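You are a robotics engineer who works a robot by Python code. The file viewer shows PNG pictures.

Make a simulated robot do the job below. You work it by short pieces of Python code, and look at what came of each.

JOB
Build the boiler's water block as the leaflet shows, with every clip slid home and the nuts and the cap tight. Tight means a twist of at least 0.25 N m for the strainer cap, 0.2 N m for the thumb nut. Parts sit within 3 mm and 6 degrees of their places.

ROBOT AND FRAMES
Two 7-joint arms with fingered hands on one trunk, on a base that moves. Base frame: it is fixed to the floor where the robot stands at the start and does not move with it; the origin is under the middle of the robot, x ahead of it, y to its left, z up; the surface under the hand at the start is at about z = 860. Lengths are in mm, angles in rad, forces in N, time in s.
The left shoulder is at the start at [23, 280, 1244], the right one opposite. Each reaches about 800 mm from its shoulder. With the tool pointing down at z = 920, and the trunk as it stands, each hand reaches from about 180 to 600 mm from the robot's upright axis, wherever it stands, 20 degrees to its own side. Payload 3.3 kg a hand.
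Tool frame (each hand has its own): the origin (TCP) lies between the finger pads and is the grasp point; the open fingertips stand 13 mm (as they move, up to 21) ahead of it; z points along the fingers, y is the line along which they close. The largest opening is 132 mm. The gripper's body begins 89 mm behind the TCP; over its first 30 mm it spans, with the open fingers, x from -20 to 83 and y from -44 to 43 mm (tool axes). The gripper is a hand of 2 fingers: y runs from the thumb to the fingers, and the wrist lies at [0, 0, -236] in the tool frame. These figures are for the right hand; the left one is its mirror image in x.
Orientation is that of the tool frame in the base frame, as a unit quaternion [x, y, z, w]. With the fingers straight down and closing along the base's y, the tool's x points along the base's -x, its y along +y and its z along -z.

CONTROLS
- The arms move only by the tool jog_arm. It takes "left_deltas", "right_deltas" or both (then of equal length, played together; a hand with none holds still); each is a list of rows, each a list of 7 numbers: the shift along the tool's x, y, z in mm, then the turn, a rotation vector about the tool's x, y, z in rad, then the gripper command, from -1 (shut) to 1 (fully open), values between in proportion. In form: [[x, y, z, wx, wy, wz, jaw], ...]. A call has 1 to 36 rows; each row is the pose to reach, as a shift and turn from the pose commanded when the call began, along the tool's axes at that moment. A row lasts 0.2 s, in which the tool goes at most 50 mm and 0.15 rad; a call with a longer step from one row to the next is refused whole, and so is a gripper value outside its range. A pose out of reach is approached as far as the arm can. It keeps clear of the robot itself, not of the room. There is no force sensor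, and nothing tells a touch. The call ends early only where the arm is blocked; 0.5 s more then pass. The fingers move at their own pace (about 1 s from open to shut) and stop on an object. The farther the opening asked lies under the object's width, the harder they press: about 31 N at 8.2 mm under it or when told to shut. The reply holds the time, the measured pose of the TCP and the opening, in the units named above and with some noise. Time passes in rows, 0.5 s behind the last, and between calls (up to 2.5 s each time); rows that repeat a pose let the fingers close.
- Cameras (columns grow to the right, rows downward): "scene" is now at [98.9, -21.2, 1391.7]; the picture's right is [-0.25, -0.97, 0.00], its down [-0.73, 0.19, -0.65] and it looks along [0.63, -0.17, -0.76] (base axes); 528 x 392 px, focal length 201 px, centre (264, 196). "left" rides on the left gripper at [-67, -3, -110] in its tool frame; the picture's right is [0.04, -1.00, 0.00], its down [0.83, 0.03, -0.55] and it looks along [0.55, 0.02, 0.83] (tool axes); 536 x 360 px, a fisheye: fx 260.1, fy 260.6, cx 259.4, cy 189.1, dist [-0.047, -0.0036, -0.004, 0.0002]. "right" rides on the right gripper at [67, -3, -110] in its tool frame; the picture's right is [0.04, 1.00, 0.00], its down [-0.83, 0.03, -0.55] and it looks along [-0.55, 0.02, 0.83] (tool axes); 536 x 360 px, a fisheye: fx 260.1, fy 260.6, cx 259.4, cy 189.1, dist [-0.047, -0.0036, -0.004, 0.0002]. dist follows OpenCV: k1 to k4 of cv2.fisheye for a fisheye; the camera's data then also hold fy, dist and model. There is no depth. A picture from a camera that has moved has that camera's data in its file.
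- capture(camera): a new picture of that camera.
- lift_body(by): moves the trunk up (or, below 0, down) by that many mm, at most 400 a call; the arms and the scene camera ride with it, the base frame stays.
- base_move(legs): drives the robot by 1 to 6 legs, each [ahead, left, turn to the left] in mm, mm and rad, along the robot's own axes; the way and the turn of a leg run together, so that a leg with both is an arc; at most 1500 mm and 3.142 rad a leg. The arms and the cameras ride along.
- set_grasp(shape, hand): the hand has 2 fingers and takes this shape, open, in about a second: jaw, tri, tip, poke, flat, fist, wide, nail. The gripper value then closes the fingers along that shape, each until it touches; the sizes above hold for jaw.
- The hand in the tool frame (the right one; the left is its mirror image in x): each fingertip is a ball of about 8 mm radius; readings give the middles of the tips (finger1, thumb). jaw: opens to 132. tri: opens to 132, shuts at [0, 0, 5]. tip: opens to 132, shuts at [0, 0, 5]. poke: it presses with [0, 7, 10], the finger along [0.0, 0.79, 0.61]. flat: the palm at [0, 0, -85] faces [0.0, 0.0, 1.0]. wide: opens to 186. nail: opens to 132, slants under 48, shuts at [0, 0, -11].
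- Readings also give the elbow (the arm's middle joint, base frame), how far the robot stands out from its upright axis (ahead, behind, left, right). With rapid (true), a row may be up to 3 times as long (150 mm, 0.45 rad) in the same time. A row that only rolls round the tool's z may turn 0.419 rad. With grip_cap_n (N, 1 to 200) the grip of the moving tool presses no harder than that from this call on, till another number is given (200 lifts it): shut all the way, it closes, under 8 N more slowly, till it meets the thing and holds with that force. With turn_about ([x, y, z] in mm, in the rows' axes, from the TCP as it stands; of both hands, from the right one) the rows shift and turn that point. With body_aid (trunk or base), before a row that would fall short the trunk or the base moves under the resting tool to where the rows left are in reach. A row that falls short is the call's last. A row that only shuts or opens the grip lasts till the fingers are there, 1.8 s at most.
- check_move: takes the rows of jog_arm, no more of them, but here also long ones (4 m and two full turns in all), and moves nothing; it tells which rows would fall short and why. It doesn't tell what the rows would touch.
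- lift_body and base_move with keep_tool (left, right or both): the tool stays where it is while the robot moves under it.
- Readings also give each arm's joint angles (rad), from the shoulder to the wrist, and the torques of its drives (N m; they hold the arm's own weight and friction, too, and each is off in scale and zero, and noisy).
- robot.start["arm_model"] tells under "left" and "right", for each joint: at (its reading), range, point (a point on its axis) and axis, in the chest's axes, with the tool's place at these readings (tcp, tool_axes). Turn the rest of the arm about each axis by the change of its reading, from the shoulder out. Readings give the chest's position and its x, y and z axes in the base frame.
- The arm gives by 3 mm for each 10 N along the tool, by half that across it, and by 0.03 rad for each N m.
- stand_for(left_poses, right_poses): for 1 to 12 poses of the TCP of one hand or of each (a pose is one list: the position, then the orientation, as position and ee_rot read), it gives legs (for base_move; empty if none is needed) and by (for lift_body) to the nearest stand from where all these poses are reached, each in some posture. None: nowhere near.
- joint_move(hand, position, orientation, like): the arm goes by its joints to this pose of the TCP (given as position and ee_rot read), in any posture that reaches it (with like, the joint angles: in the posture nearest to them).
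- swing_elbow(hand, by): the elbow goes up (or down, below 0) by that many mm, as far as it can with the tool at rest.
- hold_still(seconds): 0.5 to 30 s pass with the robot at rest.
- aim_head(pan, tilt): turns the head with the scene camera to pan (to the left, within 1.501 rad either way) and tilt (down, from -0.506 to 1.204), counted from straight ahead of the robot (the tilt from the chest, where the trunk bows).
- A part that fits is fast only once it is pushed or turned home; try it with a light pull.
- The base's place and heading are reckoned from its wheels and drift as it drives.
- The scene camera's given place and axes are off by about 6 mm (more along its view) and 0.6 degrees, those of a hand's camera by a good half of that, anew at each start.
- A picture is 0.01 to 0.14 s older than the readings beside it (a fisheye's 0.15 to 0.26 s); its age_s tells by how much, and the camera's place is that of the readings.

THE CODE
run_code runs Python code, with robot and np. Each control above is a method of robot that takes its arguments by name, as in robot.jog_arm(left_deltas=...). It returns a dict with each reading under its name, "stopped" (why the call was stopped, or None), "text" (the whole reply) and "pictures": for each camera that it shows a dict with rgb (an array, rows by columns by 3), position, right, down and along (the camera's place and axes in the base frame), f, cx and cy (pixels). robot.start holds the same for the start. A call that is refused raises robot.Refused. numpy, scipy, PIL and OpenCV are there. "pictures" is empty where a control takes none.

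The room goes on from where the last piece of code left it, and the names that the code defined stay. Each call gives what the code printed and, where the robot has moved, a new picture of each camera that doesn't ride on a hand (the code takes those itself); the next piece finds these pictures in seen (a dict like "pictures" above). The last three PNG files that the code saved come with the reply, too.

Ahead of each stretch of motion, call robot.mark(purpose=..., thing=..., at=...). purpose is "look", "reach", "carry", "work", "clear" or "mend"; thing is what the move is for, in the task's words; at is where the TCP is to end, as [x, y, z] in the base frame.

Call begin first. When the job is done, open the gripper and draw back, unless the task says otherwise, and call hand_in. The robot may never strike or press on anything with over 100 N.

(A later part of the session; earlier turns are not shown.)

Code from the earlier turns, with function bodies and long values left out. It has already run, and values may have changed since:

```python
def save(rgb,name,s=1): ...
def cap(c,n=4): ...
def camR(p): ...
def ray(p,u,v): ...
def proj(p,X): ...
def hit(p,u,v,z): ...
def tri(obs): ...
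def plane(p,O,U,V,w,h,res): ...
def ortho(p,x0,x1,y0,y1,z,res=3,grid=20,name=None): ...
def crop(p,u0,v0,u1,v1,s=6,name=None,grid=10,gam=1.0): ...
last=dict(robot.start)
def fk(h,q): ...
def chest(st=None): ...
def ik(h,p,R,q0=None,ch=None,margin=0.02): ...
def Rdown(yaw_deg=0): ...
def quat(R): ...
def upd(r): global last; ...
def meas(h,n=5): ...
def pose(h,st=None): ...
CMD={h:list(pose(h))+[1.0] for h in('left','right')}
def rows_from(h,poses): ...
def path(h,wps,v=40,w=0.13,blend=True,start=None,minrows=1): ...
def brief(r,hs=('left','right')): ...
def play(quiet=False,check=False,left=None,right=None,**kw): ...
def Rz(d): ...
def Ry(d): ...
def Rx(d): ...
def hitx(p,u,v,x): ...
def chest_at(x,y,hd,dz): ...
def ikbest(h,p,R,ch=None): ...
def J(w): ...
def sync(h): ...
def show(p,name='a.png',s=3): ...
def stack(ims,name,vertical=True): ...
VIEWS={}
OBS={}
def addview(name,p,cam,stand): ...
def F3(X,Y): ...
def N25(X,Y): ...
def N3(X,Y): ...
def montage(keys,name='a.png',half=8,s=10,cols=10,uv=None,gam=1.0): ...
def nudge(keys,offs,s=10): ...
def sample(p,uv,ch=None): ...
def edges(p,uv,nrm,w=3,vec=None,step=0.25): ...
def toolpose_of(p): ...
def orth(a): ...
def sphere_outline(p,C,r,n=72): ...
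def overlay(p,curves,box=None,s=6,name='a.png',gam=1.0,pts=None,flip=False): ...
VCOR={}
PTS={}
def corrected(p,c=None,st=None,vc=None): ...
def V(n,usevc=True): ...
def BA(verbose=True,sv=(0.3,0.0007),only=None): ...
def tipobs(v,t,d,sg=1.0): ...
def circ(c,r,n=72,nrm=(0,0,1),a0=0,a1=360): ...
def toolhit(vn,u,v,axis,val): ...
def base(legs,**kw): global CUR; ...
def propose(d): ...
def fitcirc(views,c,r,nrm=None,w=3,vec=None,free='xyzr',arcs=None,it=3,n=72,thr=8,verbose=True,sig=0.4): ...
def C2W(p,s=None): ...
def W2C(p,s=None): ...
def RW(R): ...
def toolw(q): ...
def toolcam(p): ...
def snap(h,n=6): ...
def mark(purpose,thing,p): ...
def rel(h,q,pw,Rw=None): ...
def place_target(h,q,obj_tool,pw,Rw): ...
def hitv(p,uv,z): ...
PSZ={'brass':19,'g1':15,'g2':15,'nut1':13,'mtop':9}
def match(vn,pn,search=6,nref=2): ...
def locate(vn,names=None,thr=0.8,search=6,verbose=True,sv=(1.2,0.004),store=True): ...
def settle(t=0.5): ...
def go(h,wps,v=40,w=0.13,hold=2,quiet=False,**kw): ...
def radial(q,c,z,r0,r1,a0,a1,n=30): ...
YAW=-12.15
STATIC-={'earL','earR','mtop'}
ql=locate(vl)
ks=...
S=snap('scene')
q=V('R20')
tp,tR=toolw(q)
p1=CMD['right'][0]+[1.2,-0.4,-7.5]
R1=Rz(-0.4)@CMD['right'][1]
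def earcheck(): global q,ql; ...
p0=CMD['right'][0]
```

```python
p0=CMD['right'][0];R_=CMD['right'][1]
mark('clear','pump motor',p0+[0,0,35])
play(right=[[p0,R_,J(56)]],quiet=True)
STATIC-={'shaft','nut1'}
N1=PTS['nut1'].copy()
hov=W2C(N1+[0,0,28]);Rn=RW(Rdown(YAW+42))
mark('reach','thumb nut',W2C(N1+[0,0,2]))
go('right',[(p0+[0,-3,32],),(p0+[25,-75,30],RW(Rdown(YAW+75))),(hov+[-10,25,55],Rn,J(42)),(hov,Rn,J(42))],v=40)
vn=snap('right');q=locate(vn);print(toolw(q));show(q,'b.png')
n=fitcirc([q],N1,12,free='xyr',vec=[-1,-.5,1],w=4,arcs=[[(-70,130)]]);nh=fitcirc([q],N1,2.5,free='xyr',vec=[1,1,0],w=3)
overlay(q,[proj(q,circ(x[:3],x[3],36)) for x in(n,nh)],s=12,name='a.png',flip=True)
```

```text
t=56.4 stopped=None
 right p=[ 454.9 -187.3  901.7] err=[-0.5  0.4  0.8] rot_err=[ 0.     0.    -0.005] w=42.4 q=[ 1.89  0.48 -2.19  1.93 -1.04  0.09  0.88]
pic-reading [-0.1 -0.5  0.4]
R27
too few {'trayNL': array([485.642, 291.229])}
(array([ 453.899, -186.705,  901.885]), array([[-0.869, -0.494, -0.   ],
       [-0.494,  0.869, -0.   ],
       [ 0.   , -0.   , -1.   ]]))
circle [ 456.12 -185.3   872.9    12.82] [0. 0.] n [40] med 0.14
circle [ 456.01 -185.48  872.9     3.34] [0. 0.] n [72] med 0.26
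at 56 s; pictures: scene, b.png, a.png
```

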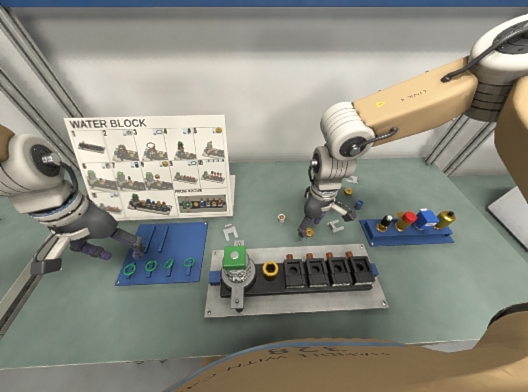

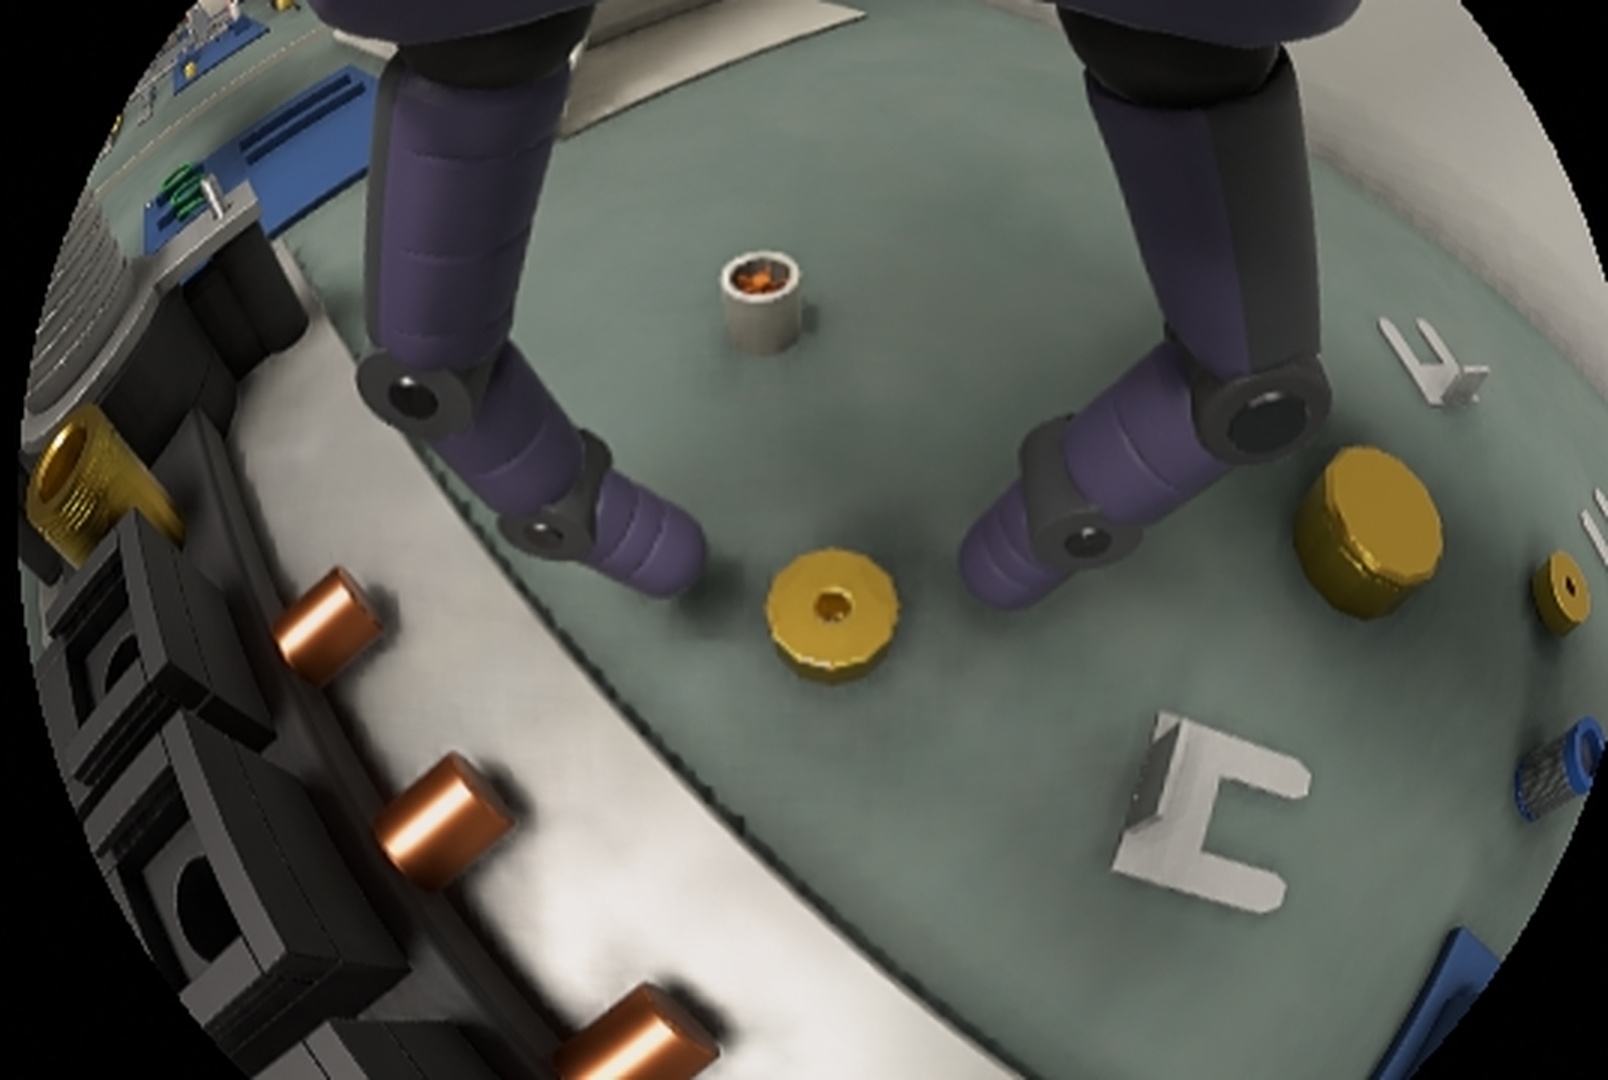

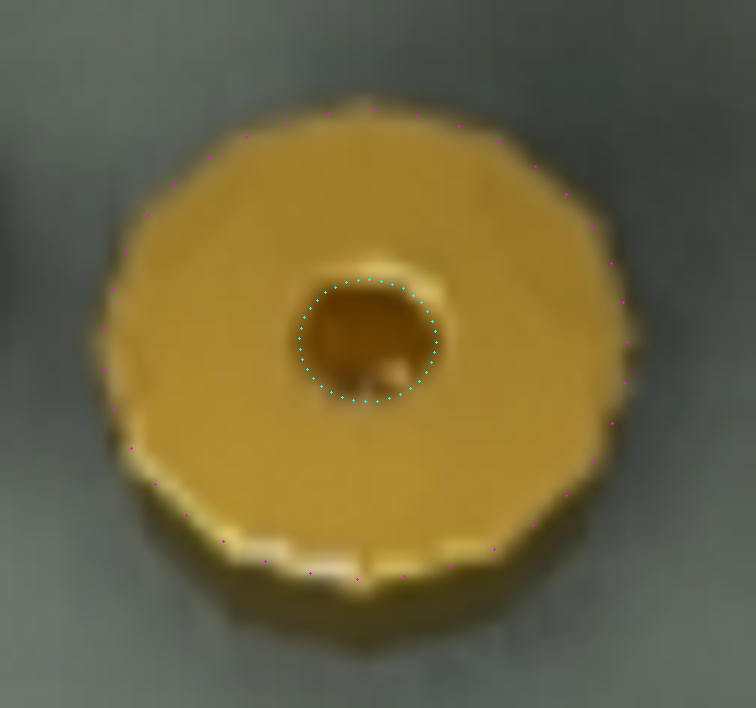

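```python
new={'cv':dict(R0=N25(792,372),R3=F3(725,798),L3=F3(1425,539),L14=F3(961,203),R27=F3(760,275),R20=F3(1303,1051),L2=F3(0,0),L0=N25(1008,38)),
'nut2':dict(R0=N25(415,421),R3=F3(1200,712),R18=F3(1508,670),R19=F3(1550,626),R27=F3(1570,587)),
'cap':dict(R0=N25(534,389),R3=F3(1060,763),R18=F3(1411,803),R19=F3(1466,763),R27=F3(1384,516)),
'str':dict(R0=N25(401,343),R3=F3(1217,817),R18=F3(1564,801),L6=F3(1463,277)),
'rackFL':dict(R0=N25(446,142),R3=F3(1154,1054),L11=F3(1546,484),L14=F3(1424,295))}
new['cv'].pop('L2')
ks=[]
for pn,d in new.items():
    for v_,uv in d.items(): OBS[(v_,pn)]=uv;ks.append((v_,pn))
OBS[('R27','nut1')]=tuple(proj(q,nh[:3]));OBS[('R27','studF')]=F3(207,183);ks+=[('R27','studF')]
montage([k for k in ks if k[1] not in('cap',)],cols=8,half=14,s=7);montage([k for k in ks if k[1]=='cap'],'b.png',cols=5,half=26,s=6)
```

```text
at 56 s; pictures: a.png, b.png
```

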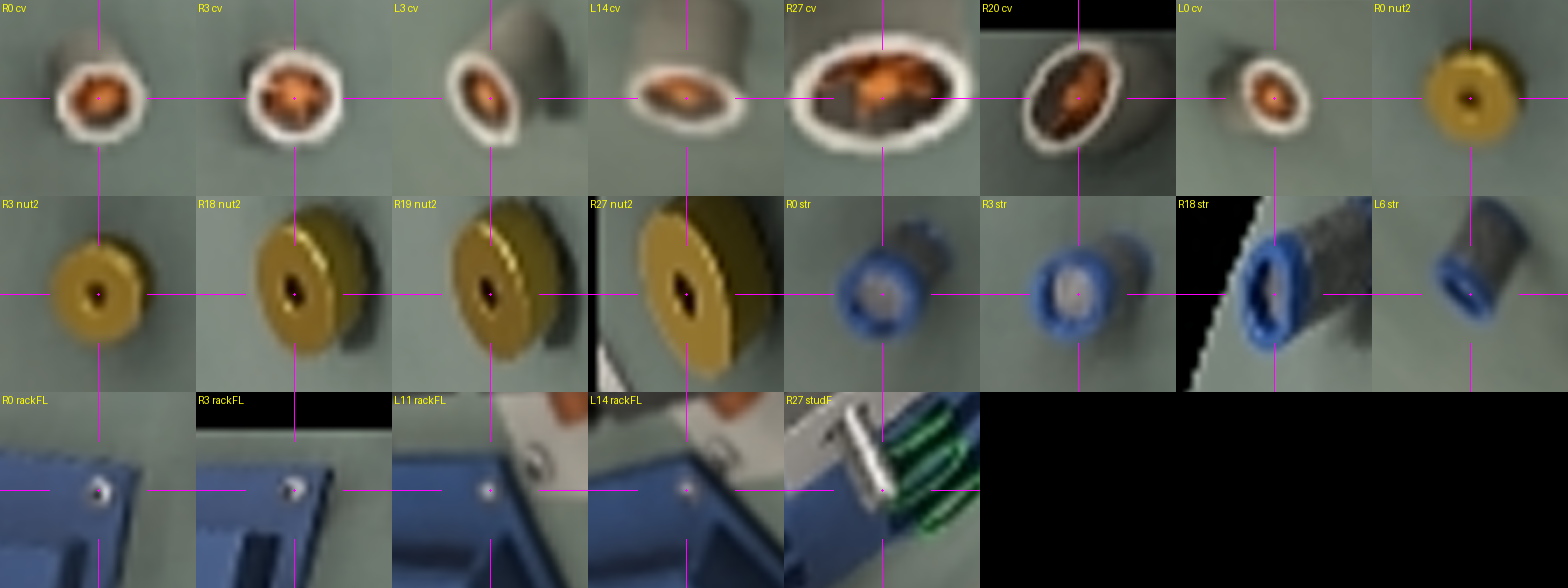

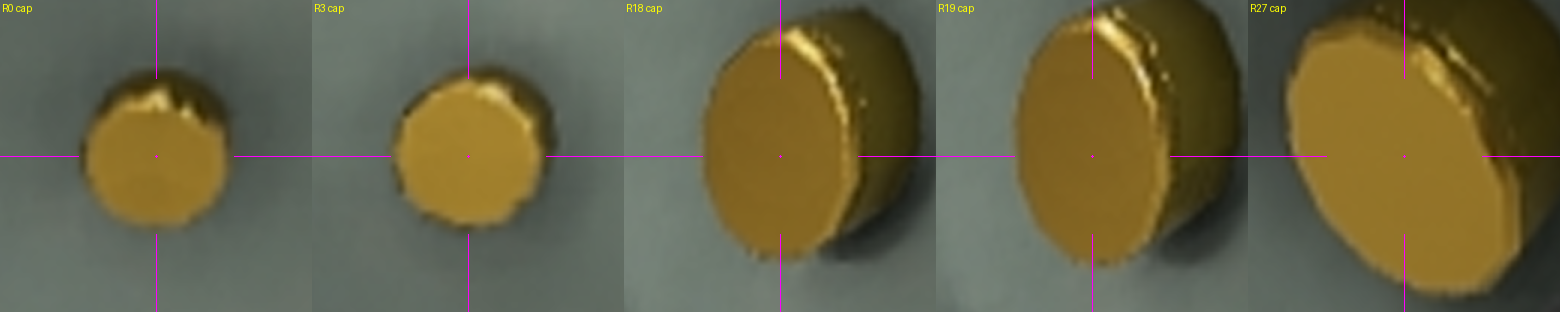

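```python
nudge([k for k in ks if k[1]!='cap'],[(3,3),(1,-1),(-6,0),(1,0),(-1,-4),(-7,-1),(0,-1),(0,1),(0,0),(-2,-3),(-1,-2),(0,1),(-4,2),(-8,0),(-5,-1),(-4,-4),(0,1),(-1,-2),(-1,0),(0,-2),(0,4)],s=7)
nudge([k for k in ks if k[1]=='cap'],[(0,4),(1,-1),(-3,-9),(-2,-13),(-7,4)],s=6)
PSZ.update(cv=11,nut2=13,cap=21,str=10);STATIC|={'cv','nut2','cap','str','rackFL'}
for k in [k for k in OBS if k[1] in('eF','eN')]: OBS.pop(k)
import io,contextlib
def BAq(names,**kw):
    b=io.StringIO()
    with contextlib.redirect_stdout(b): BA(sv=(0.9,0.0025),**kw)
    for l in b.getvalue().splitlines():
        if l.split()[0] in names.split()+['left','right','scene','stand']: print(l)
BAq('cv nut1 nut2 cap str rackFL studF studN brass')
q=V('R27');print(toolw(q),VCOR['R27'])
```

```text
left [ 1.09  1.93 -1.44] [-1.2  0.3  3.2] +- [0.37 0.36 0.57] [1.7 1.5 1.4]
right [-0.02 -0.44  2.77] [0.  7.3 4.3] +- [0.54 0.46 0.62] [1.8 1.9 1.7]
scene [ 0.76 -2.49  0.77] [-2.4  9.7  0.5] +- [1.6  1.92 1.16] [3.4 2.8 2.2]
stand 1 [-1.007  0.85   0.   ] [0.66  0.88  0.002]
brass   [359.4 -37.2 929.7] [0.7 0.8 0.7] L0:0.2 R0:0.3 S0:0.5 S3:0.2 L6:0.2 L9:0.1 L11:0.2 R20:0.1 S22:0.2 L2:0.1 R23:0.1 R25:0.1
cap     [ 543.8 -295.6  877.8] [1. 1. 1.] R0:0.4 R3:0.4 R18:0.2 R19:0.0 R27:0.2
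cv      [ 522.5 -122.1  879.3] [0.8 0.8 0.8] R0:0.2 R3:0.2 L3:0.0 L14:0.1 R27:0.1 R20:0.2 L0:0.2
nut1    [ 454.3 -186.4  873.8] [0.8 0.8 0.8] L2:0.2 L0:0.5 R0:0.1 S0:0.3 L3:0.2 R3:0.1 S3:0.1 L6:0.0 L9:0.2 L10:0.5 L11:0.2 L21:0.2 S22:0.0 L24:0.1 L26:0.2 R27:0.3
nut2    [ 571.1 -385.8  872.5] [1.2 1.3 1.2] R0:0.2 R3:0.1 R18:0.2 R19:0.0 R27:0.1
rackFL  [ 374.7 -349.3  867.2] [1.  1.2 1.2] R0:0.2 R3:0.2 L11:0.1 L14:0.2
str     [ 505.3 -384.3  885.4] [1.1 1.3 1.3] R0:0.1 R3:0.1 R18:0.1 L6:0.4
studF   [439.7  22.3 938.9] [0.7 0.7 0.7] L0:0.3 L3:0.4 R3:0.2 L6:0.7 R27:0.2
studN   [311.   50.1 938.9] [0.7 0.8 1. ] L2:0.2 L0:0.3 L6:0.1 L9:0.2 L10:0.0 L11:0.2 L14:0.1 L15:0.2 L16:0.2 L17:0.2
(array([ 453.195, -187.033,  901.293]), array([[-0.87 , -0.494, -0.001],
       [-0.494,  0.87 , -0.001],
       [ 0.002, -0.   , -1.   ]])) [-0.576 -0.303 -0.495 -0.001  0.001 -0.   ]
at 56 s; pictures: none, as the robot has not moved
```

```python
N1=PTS['nut1'].copy()
p1,R1=rel('right',q,[N1[0],N1[1],875.6],Rdown(YAW+27))
go('right',[(p1,R1)],v=13)
def nutfit(vn,z=2.3,xy=(0,0),show_=True,name='a.png'):
    qt=toolcam(VIEWS[vn])
    n=fitcirc([qt],[xy[0],xy[1],z],12.72,free='xyz',vec=[-1,-.5,1],w=5,arcs=[[(115,245),(-65,65)]][:1],verbose=False)
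    nh=fitcirc([qt],n[:3],3.3,free='xy',vec=[1,1,0],w=3,verbose=False);print('nut',n[:3],'hole',nh[:3])
    if show_: overlay(qt,[proj(qt,circ(x[:3],x[3],36)) for x in(n,nh)],(200,130,320,215),11,name,flip=True)
    return n,nh
vn=snap('right');q=locate(vn);tp,tR=toolw(q);print(tp,tR.T@(N1-tp))
n,nh=nutfit(vn)
```

```text
t=57.7 stopped=None
 right p=[ 457.  -186.8  877.2] err=[0.5 0.3 2. ] rot_err=[-0.005  0.003  0.003] w=42.4 q=[ 1.81  0.47 -2.17  1.88 -1.04  0.04  1.09]
pic-reading [-0.7  1.3  0.4]
R28
R28 corr [ 0.4  0.7 -0.4] [-1.4  0.  -1.7] cap:0.6 cv:0.1 nut2:0.6
[ 456.075 -184.808  876.962] [ 2.069 -1.023  3.159]
nut [ 1.37  -0.751  3.237] hole [ 1.64  -0.746  3.237]
at 58 s; pictures: scene, a.png
```

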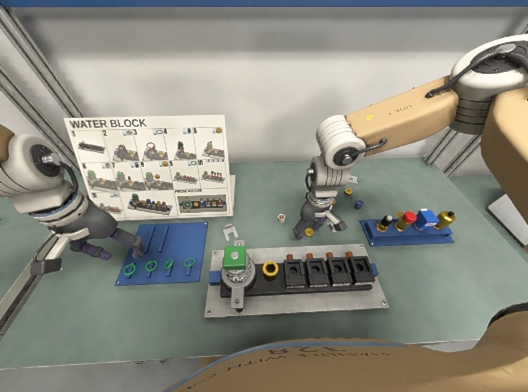

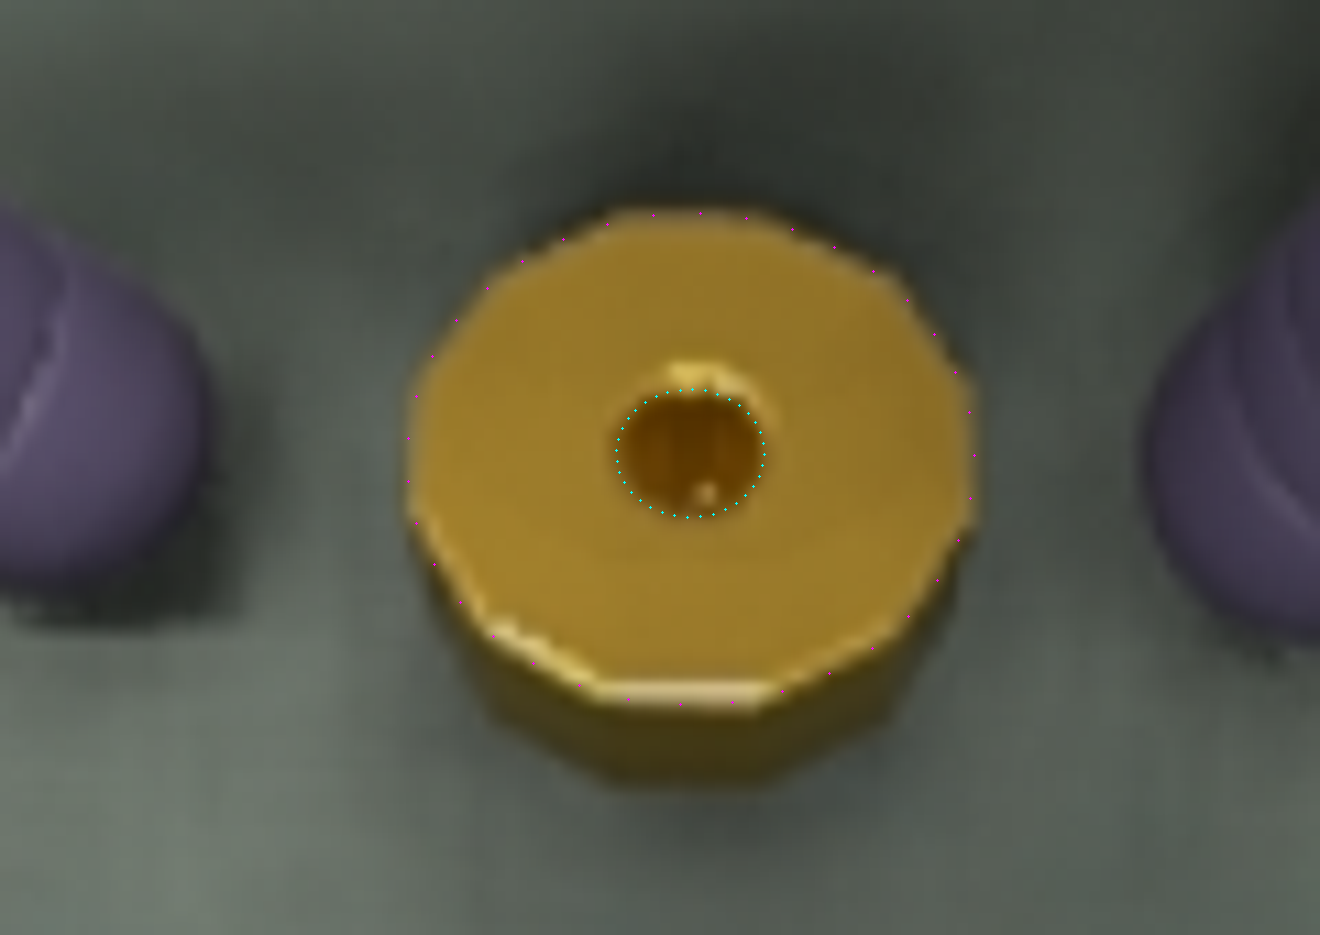

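```python
R1=CMD['right'][1];p1=CMD['right'][0]+R1@[1.5,-0.7,1.2]
play(right=[[p1,R1,J(33)],[p1,R1,-1]],grip_cap_n=15)
print(last['right_fingertips'])
assert 19<last['right_width']<28
SF=PTS['studF'].copy();over=W2C(SF+[0,0,24]);Rr=RW(Rdown(YAW+40))
mark('carry','thumb nut',W2C(SF+[0,0,8]))
go('right',[(p1+[0,3,35],),(over+[18,-110,12],),(over+[10,-25,8],Rr),(over,Rr)],v=35)
vn=snap('right');q=locate(vn);print(toolw(q));show(q,'b.png')
n,nh=nutfit(vn)
vl=snap('left');ql=locate(vl);crop(ql,0,120,110,260,7,'c.png',grid=0).rotate(180).save('c.png')
```

```text
t=59.2 stopped=None
 right p=[ 455.5 -187.8  875.8] err=[0.2 0.3 1.8] rot_err=[-0.005  0.003  0.005] w=22.0 q=[ 1.8   0.48 -2.18  1.89 -1.03  0.03  1.09]
[[0.0, 19.2, 5.5], [-0.1, -18.3, 4.4]]
t=62.5 stopped=None
 right p=[441.6  21.7 963. ] err=[0.9 0.3 0.1] rot_err=[ 0.004 -0.001 -0.003] w=21.6 q=[ 1.94 -0.13 -1.94  1.59 -1.15  0.34  1.24]
pic-reading [-0.2 -1.2  1. ]
R29
R29 corr [ 0.7  0.7 -0.2] [-1.5  0.5 -0.9] cv:0.2 g1:0.0 g2:0.2 trayFR:0.9 trayNL:0.2
(array([441.185,  22.499, 963.206]), array([[-0.886, -0.464, -0.001],
       [-0.464,  0.886,  0.001],
       [ 0.   ,  0.001, -1.   ]]))
nut [-1.17   0.996  2.45 ] hole [-1.33   0.959  2.45 ]
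pic-reading [ 0.3 -0.4  0.4]
L30
L30 corr [-0.2 -0.3 -0.4] [-1.  -0.3 -0.7] g1:0.0 scrFL:0.0 scrNL:0.2 trayFR:0.2 trayNL:0.2
at 62 s; pictures: scene, b.png, a.png, c.png
```

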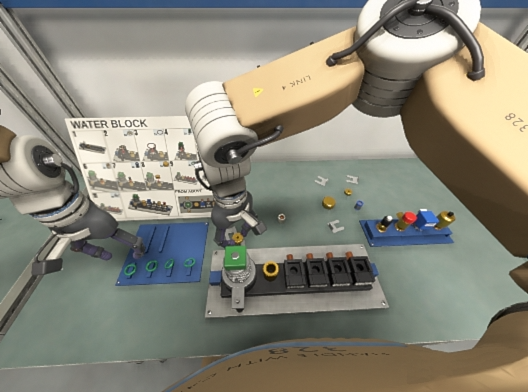

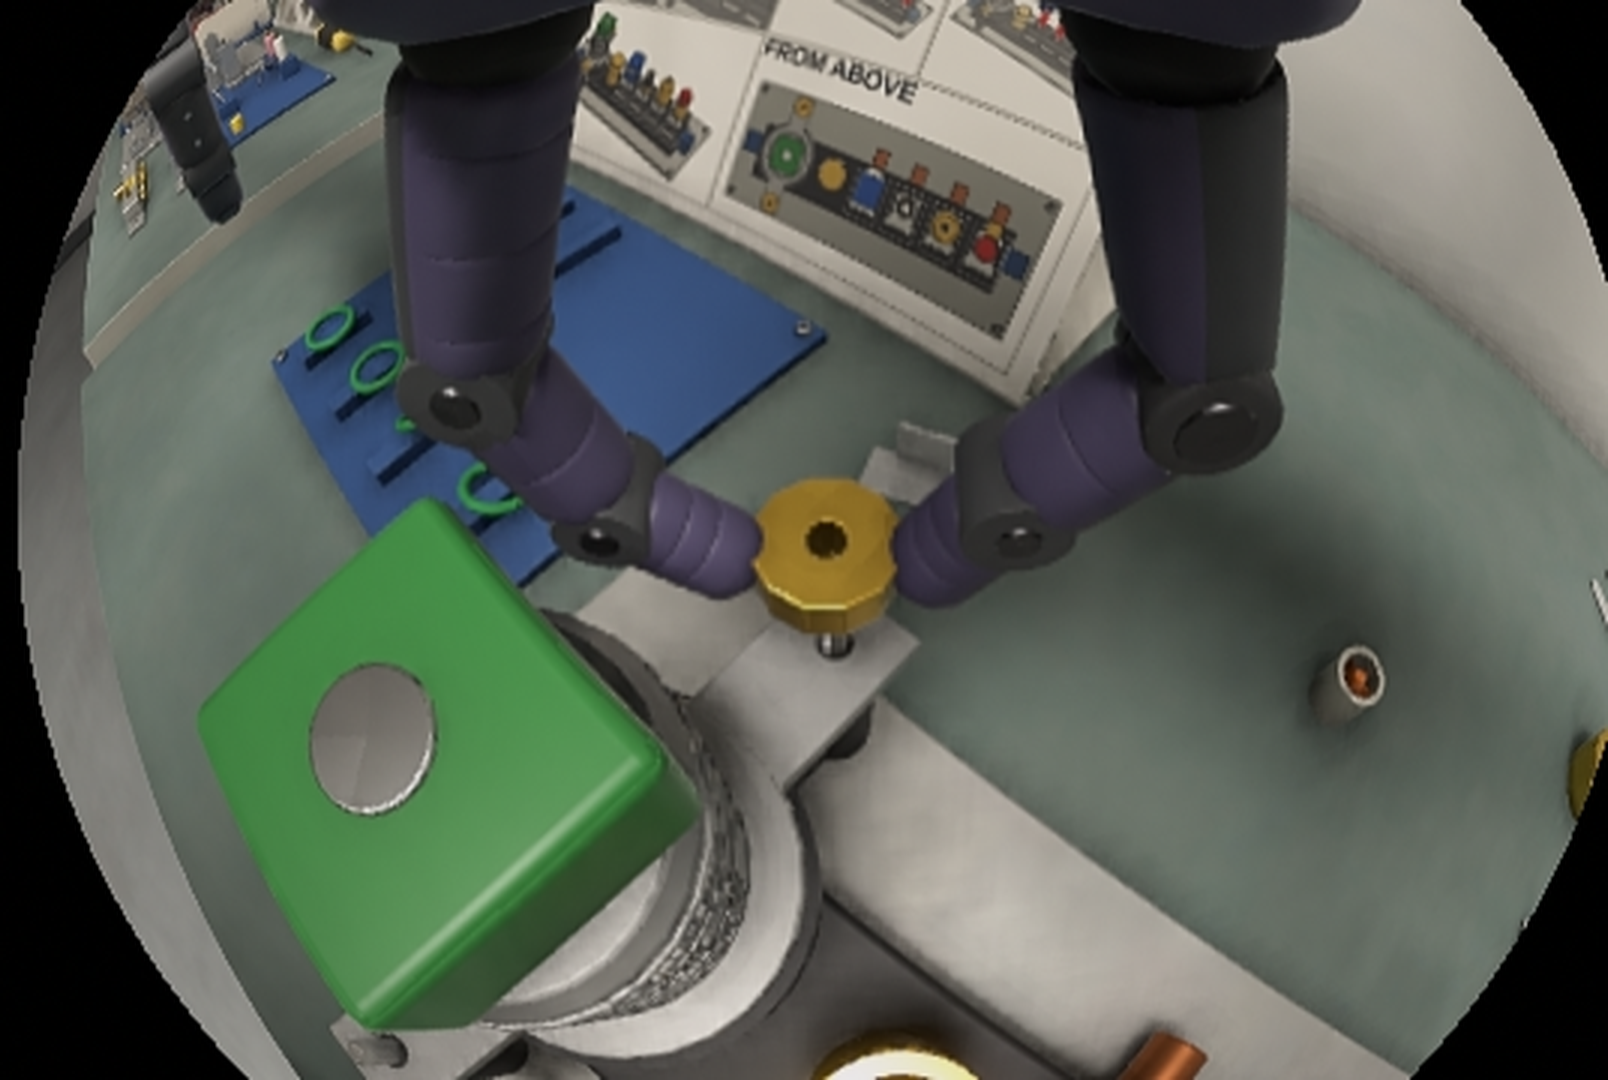

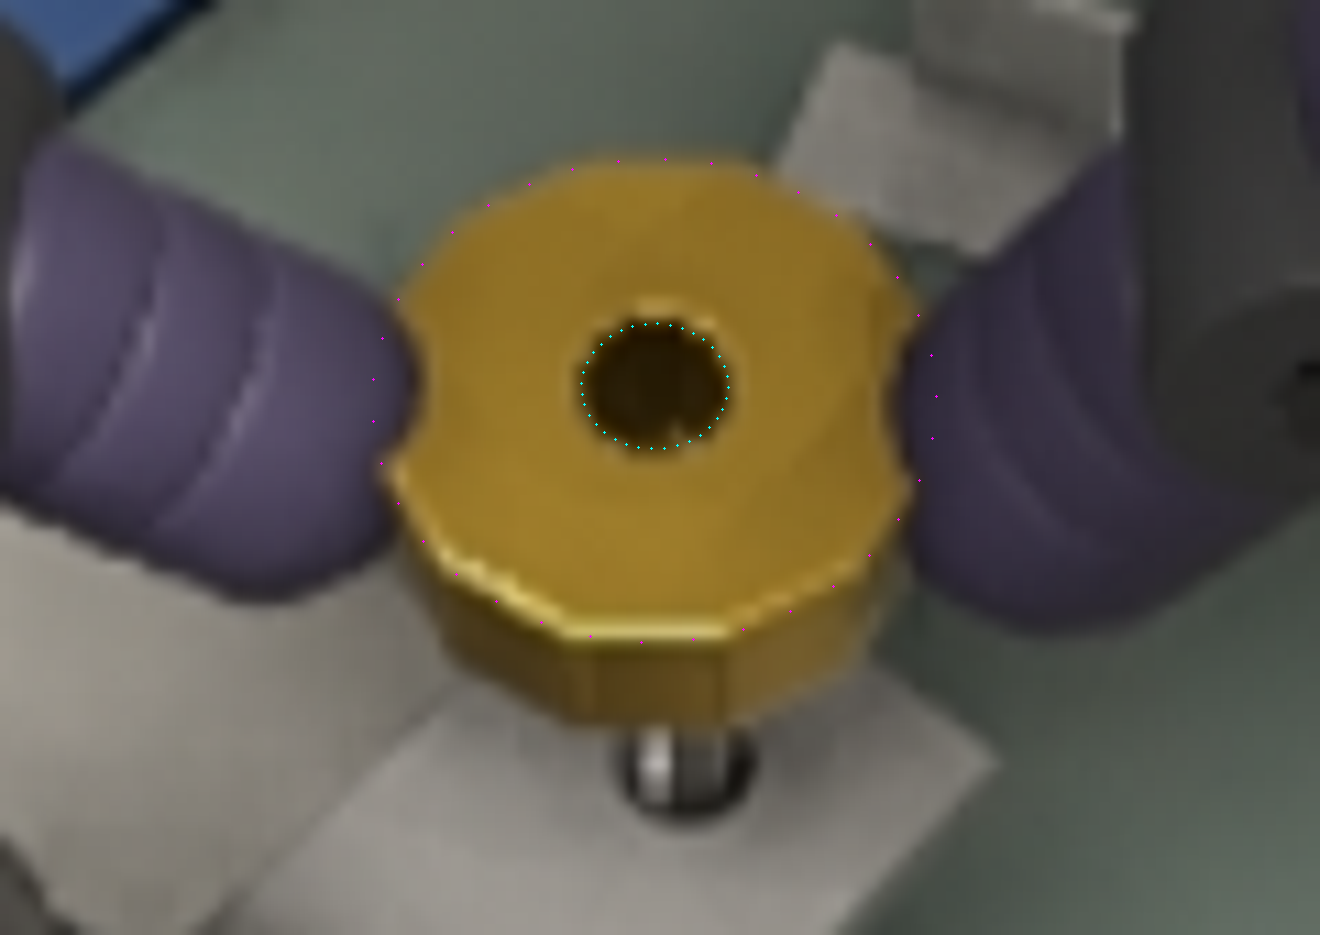

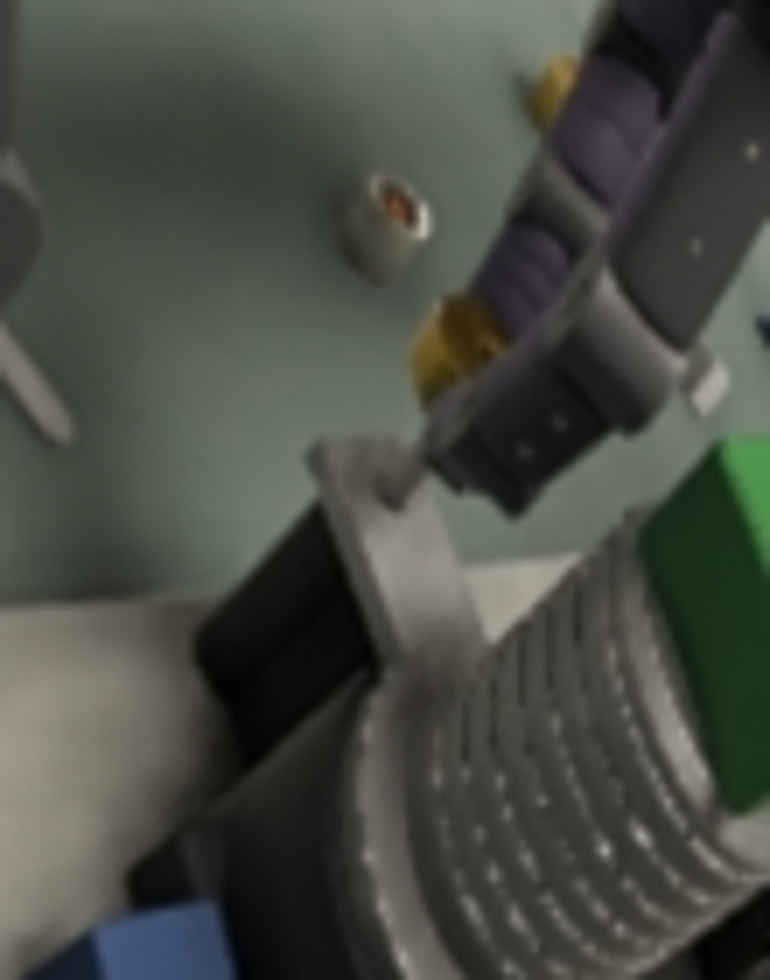

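```python
def CF(box,s): return lambda X,Y:(box[2]-.5-X/s,box[3]-.5-Y/s)
cf=CF((200,130,320,215),11)
tp,tR=toolw(q)
for z in(923,924,925): print(z,hit(q,*cf(683,762),z))
print('nut axis',tp+tR@[-1.2,1,14],SF)
mt=fitcirc([q],[375.2,36.2,1006],8.1,free='xyz',w=6,vec=[-1,0,-1])
overlay(q,[proj(q,circ([SF[0],SF[1],924],2.5,16)),proj(q,circ(tp+tR@[-1.2,1,13.5],12.7,36))],(230,130,290,175),20,'a.png',flip=True)
```

```text
923 [440.976  22.098 923.   ]
924 [440.593  21.875 924.   ]
925 [440.209  21.653 925.   ]
nut axis [441.774  23.954 949.207] [439.652  22.283 938.925]
circle [ 375.4    39.12 1003.34    8.1 ] [0. 0.] n [71] med 0.13
at 62 s; pictures: a.png
```

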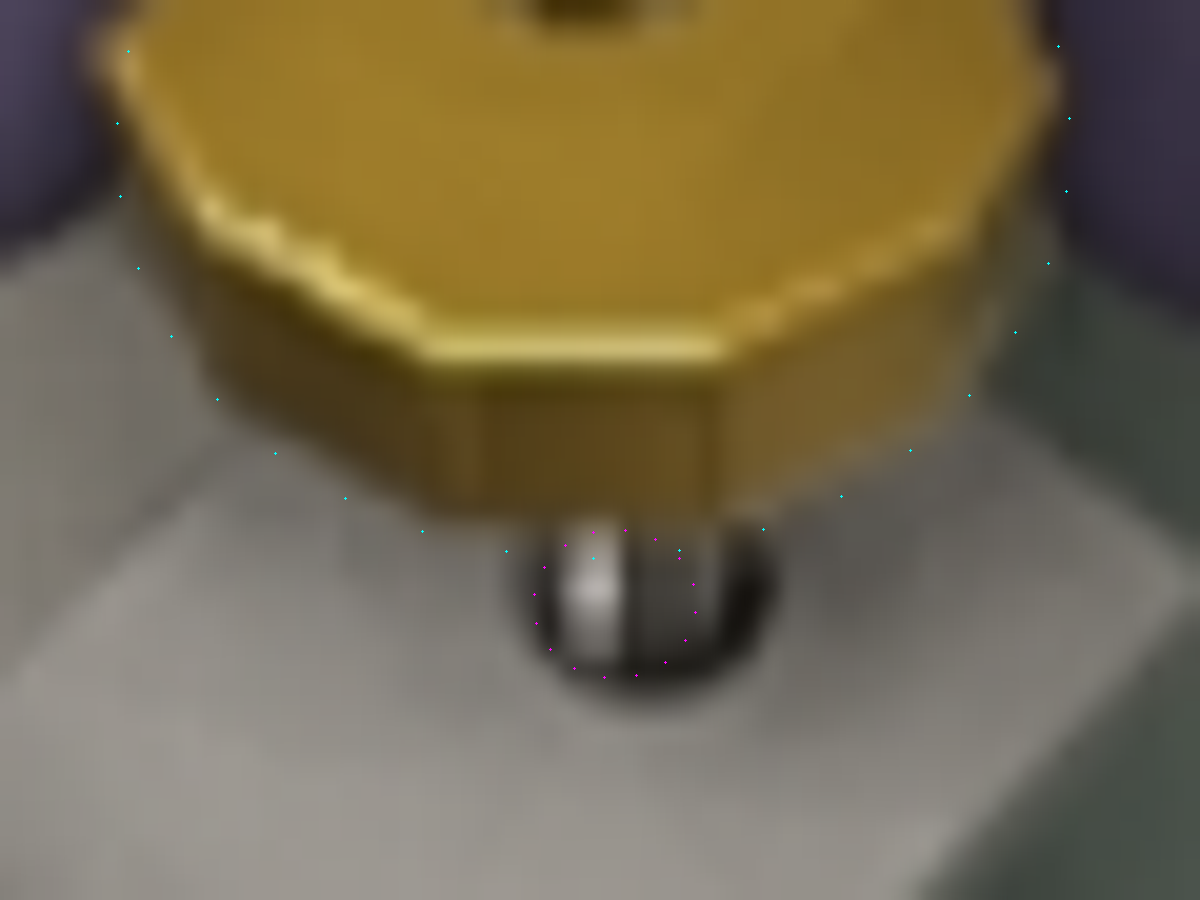

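```python
p1=CMD['right'][0]+[-1.6,-2.1,-11]
go('right',[(p1,)],v=6)
vn=snap('right');q=locate(vn);tp,tR=toolw(q);n,nh=nutfit(vn,show_=False)
print(tp,'nut axis',tp+tR@[n[0],n[1],12.3])
vl=snap('left');ql=locate(vl)
a=overlay(q,[proj(q,circ([440.2,21.8,924],2.5,16)),proj(q,circ([440.2,21.8,938.9],2.5,16))],(220,130,300,205),12,None,flip=True)
stack([a,crop(ql,25,160,75,220,12,grid=0).rotate(180)],'a.png',False)
```

```text
t=63.8 stopped=None
 right p=[439.3  18.  952.6] err=[ 0.2 -1.3  0.7] rot_err=[ 0.004 -0.001 -0.003] w=21.6 q=[ 1.92 -0.12 -1.95  1.6  -1.14  0.31  1.25]
pic-reading [ 0.6 -0.1  1. ]
R31
R31 corr [ 0.5  1.2 -0. ] [-1.1 -0.3 -1.2] cv:0.2 g1:0.1 g2:0.1 trayFR:0.8 trayNL:0.4
nut [-0.514  0.966  1.251] hole [-0.697  0.939  1.251]
[439.149  19.877 953.065] nut axis [439.163  20.993 940.767]
pic-reading [ 0.3 -0.3  0.4]
L32
L32 corr [-0.2 -0.4 -0.4] [-1.3 -0.5 -1.3] g1:0.0 scrFL:0.2 scrNL:0.1 trayFR:0.2 trayNL:0.1
at 64 s; pictures: scene, a.png
```

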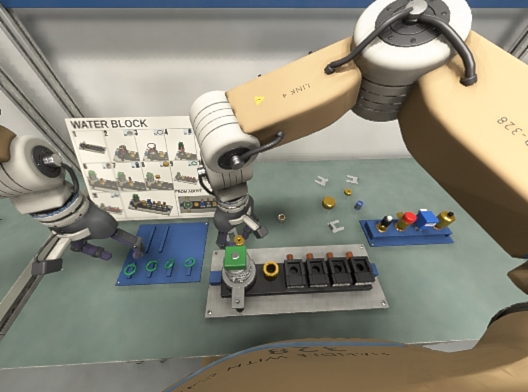

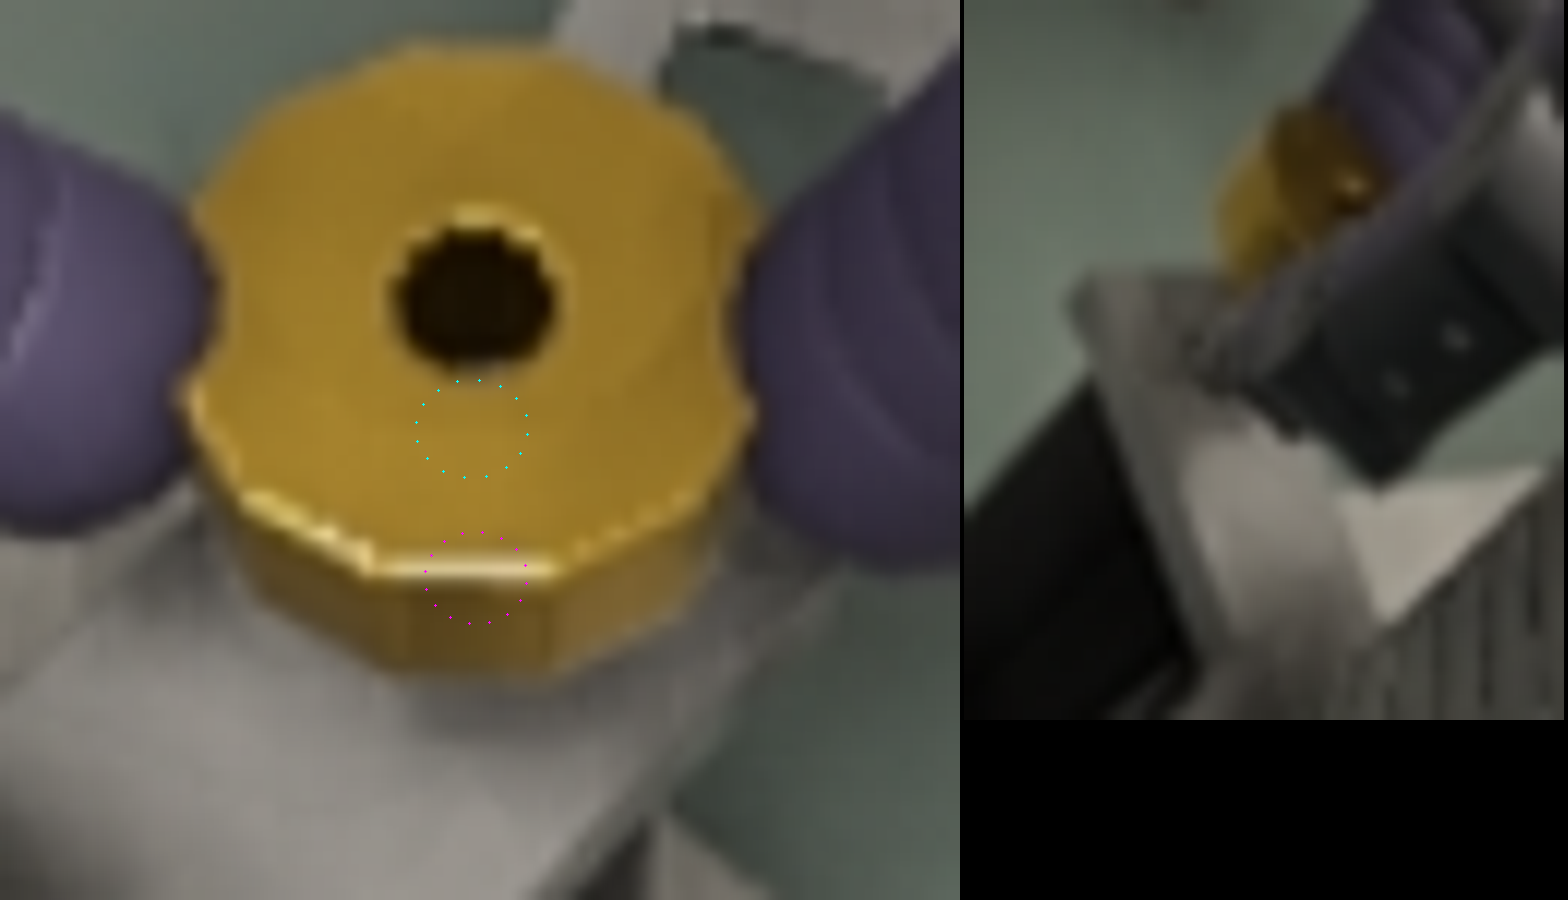

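```python
p0=CMD['right'][0]
go('right',[(p0+[0.6,0.8,-0.5],),(p0+[0.6,0.8,-8],)],v=2.5,hold=1)
def nutlook():
    global q,ql,n,nh,tp,tR
    vn=snap('right');q=locate(vn);tp,tR=toolw(q);n,nh=nutfit(vn,show_=False)
    print(tp,'nut axis',tp+tR@[n[0],n[1],12.3],last['right_joint torques'])
    vl=snap('left');ql=locate(vl,verbose=False)
    a=crop(q,220,130,300,205,12,grid=0).rotate(180)
    stack([a,crop(ql,25,160,75,220,12,grid=0).rotate(180)],'a.png',False)
nutlook()
```

```text
t=65.3 stopped=None
 right p=[439.2  20.3 945.3] err=[-0.5  0.2  1.4] rot_err=[ 0.002 -0.001 -0.003] w=21.3 q=[ 1.9  -0.13 -1.96  1.6  -1.14  0.3   1.25]
pic-reading [ 1.7 -1.3  0.6]
R33
R33 corr [ 0.2  0.7 -0.4] [-2.   1.2 -1. ] cv:0.1 g1:0.1 g2:0.2 trayFR:0.6 trayNL:0.0
nut [-0.858  0.715  1.515] hole [-0.916  0.748  1.515]
[439.19   20.959 945.016] nut axis [439.609  21.985 932.715] [12.01, 2.14, 5.47, -0.13, 0.28, 0.57, 0.03]
pic-reading [ 0.2 -0.3  0.4]
L34
at 65 s; pictures: scene, a.png
```

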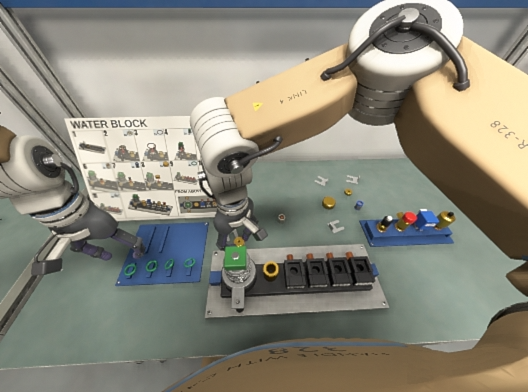

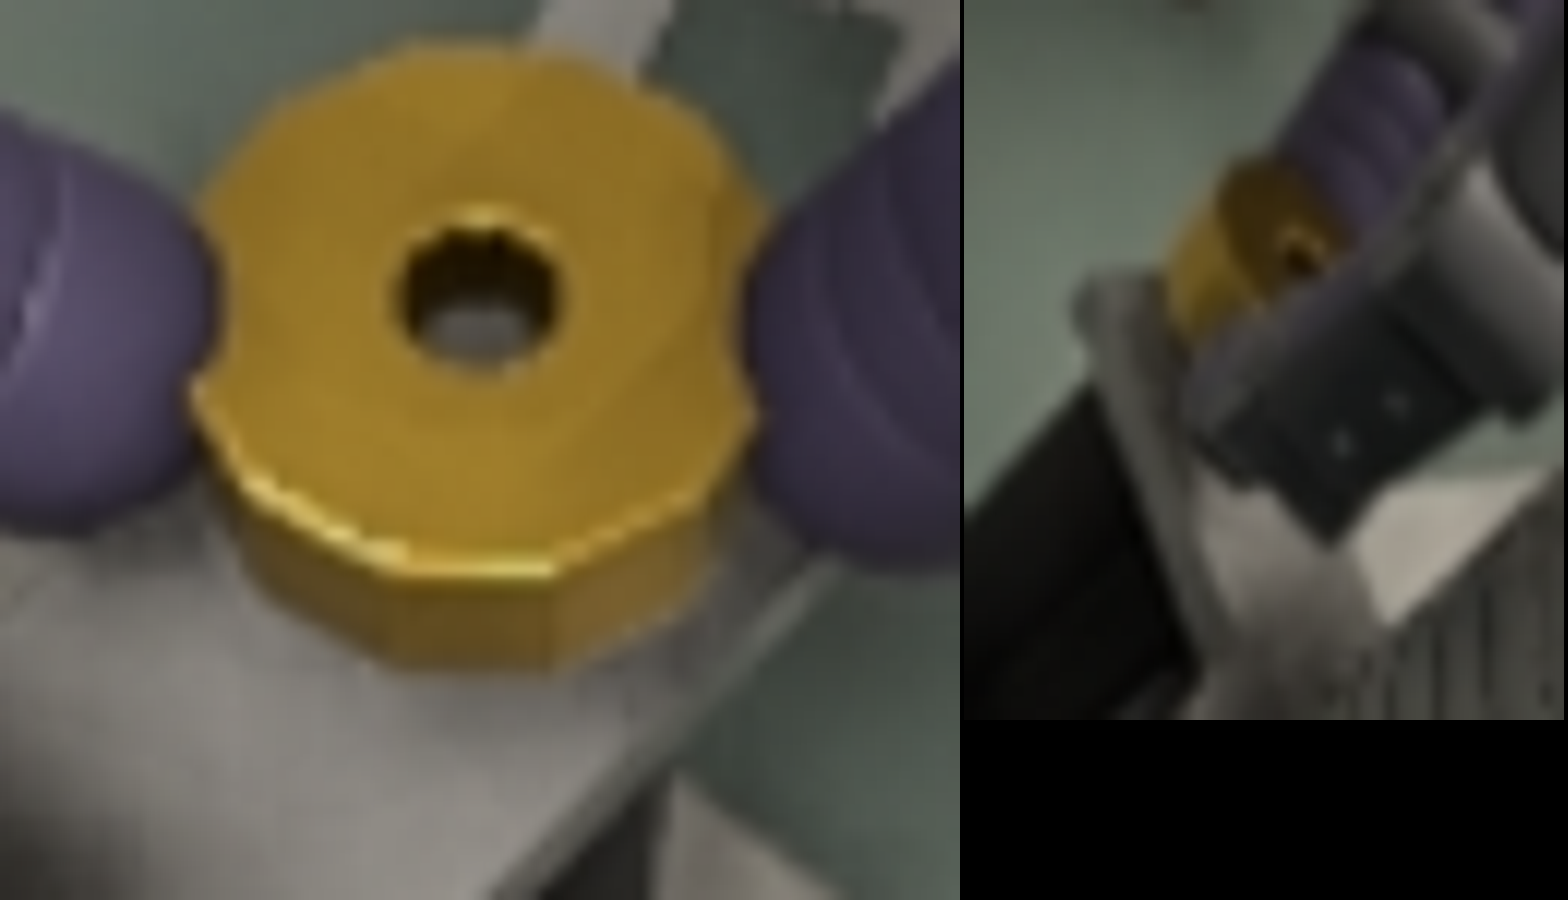

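```python
p0=CMD['right'][0]
go('right',[(p0+[0,0,-4],)],v=2.5,hold=1)
nutlook()
```

```text
t=66.4 stopped=None
 right p=[440.9  19.8 943.5] err=[ 1.2 -0.3  3.6] rot_err=[ 0.005 -0.003 -0.003] w=21.5 q=[ 1.89 -0.13 -1.96  1.59 -1.13  0.29  1.24]
pic-reading [-1.2  0.3  0.1]
R35
R35 corr [-0.1  0.3  0.4] [-2.2  0.6 -0.4] cv:0.2 g1:0.3 g2:0.1 trayFR:0.8 trayNL:0.1
nut [-1.     0.799  0.695] hole [-0.989  0.873  0.695]
[439.142  20.877 943.84 ] nut axis [439.679  22.063 931.543] [9.57, 2.3, 3.17, -0.08, -0.09, 0.41, -0.03]
pic-reading [ 0.4 -0.4  0.4]
L36
at 66 s; pictures: scene, a.png
```

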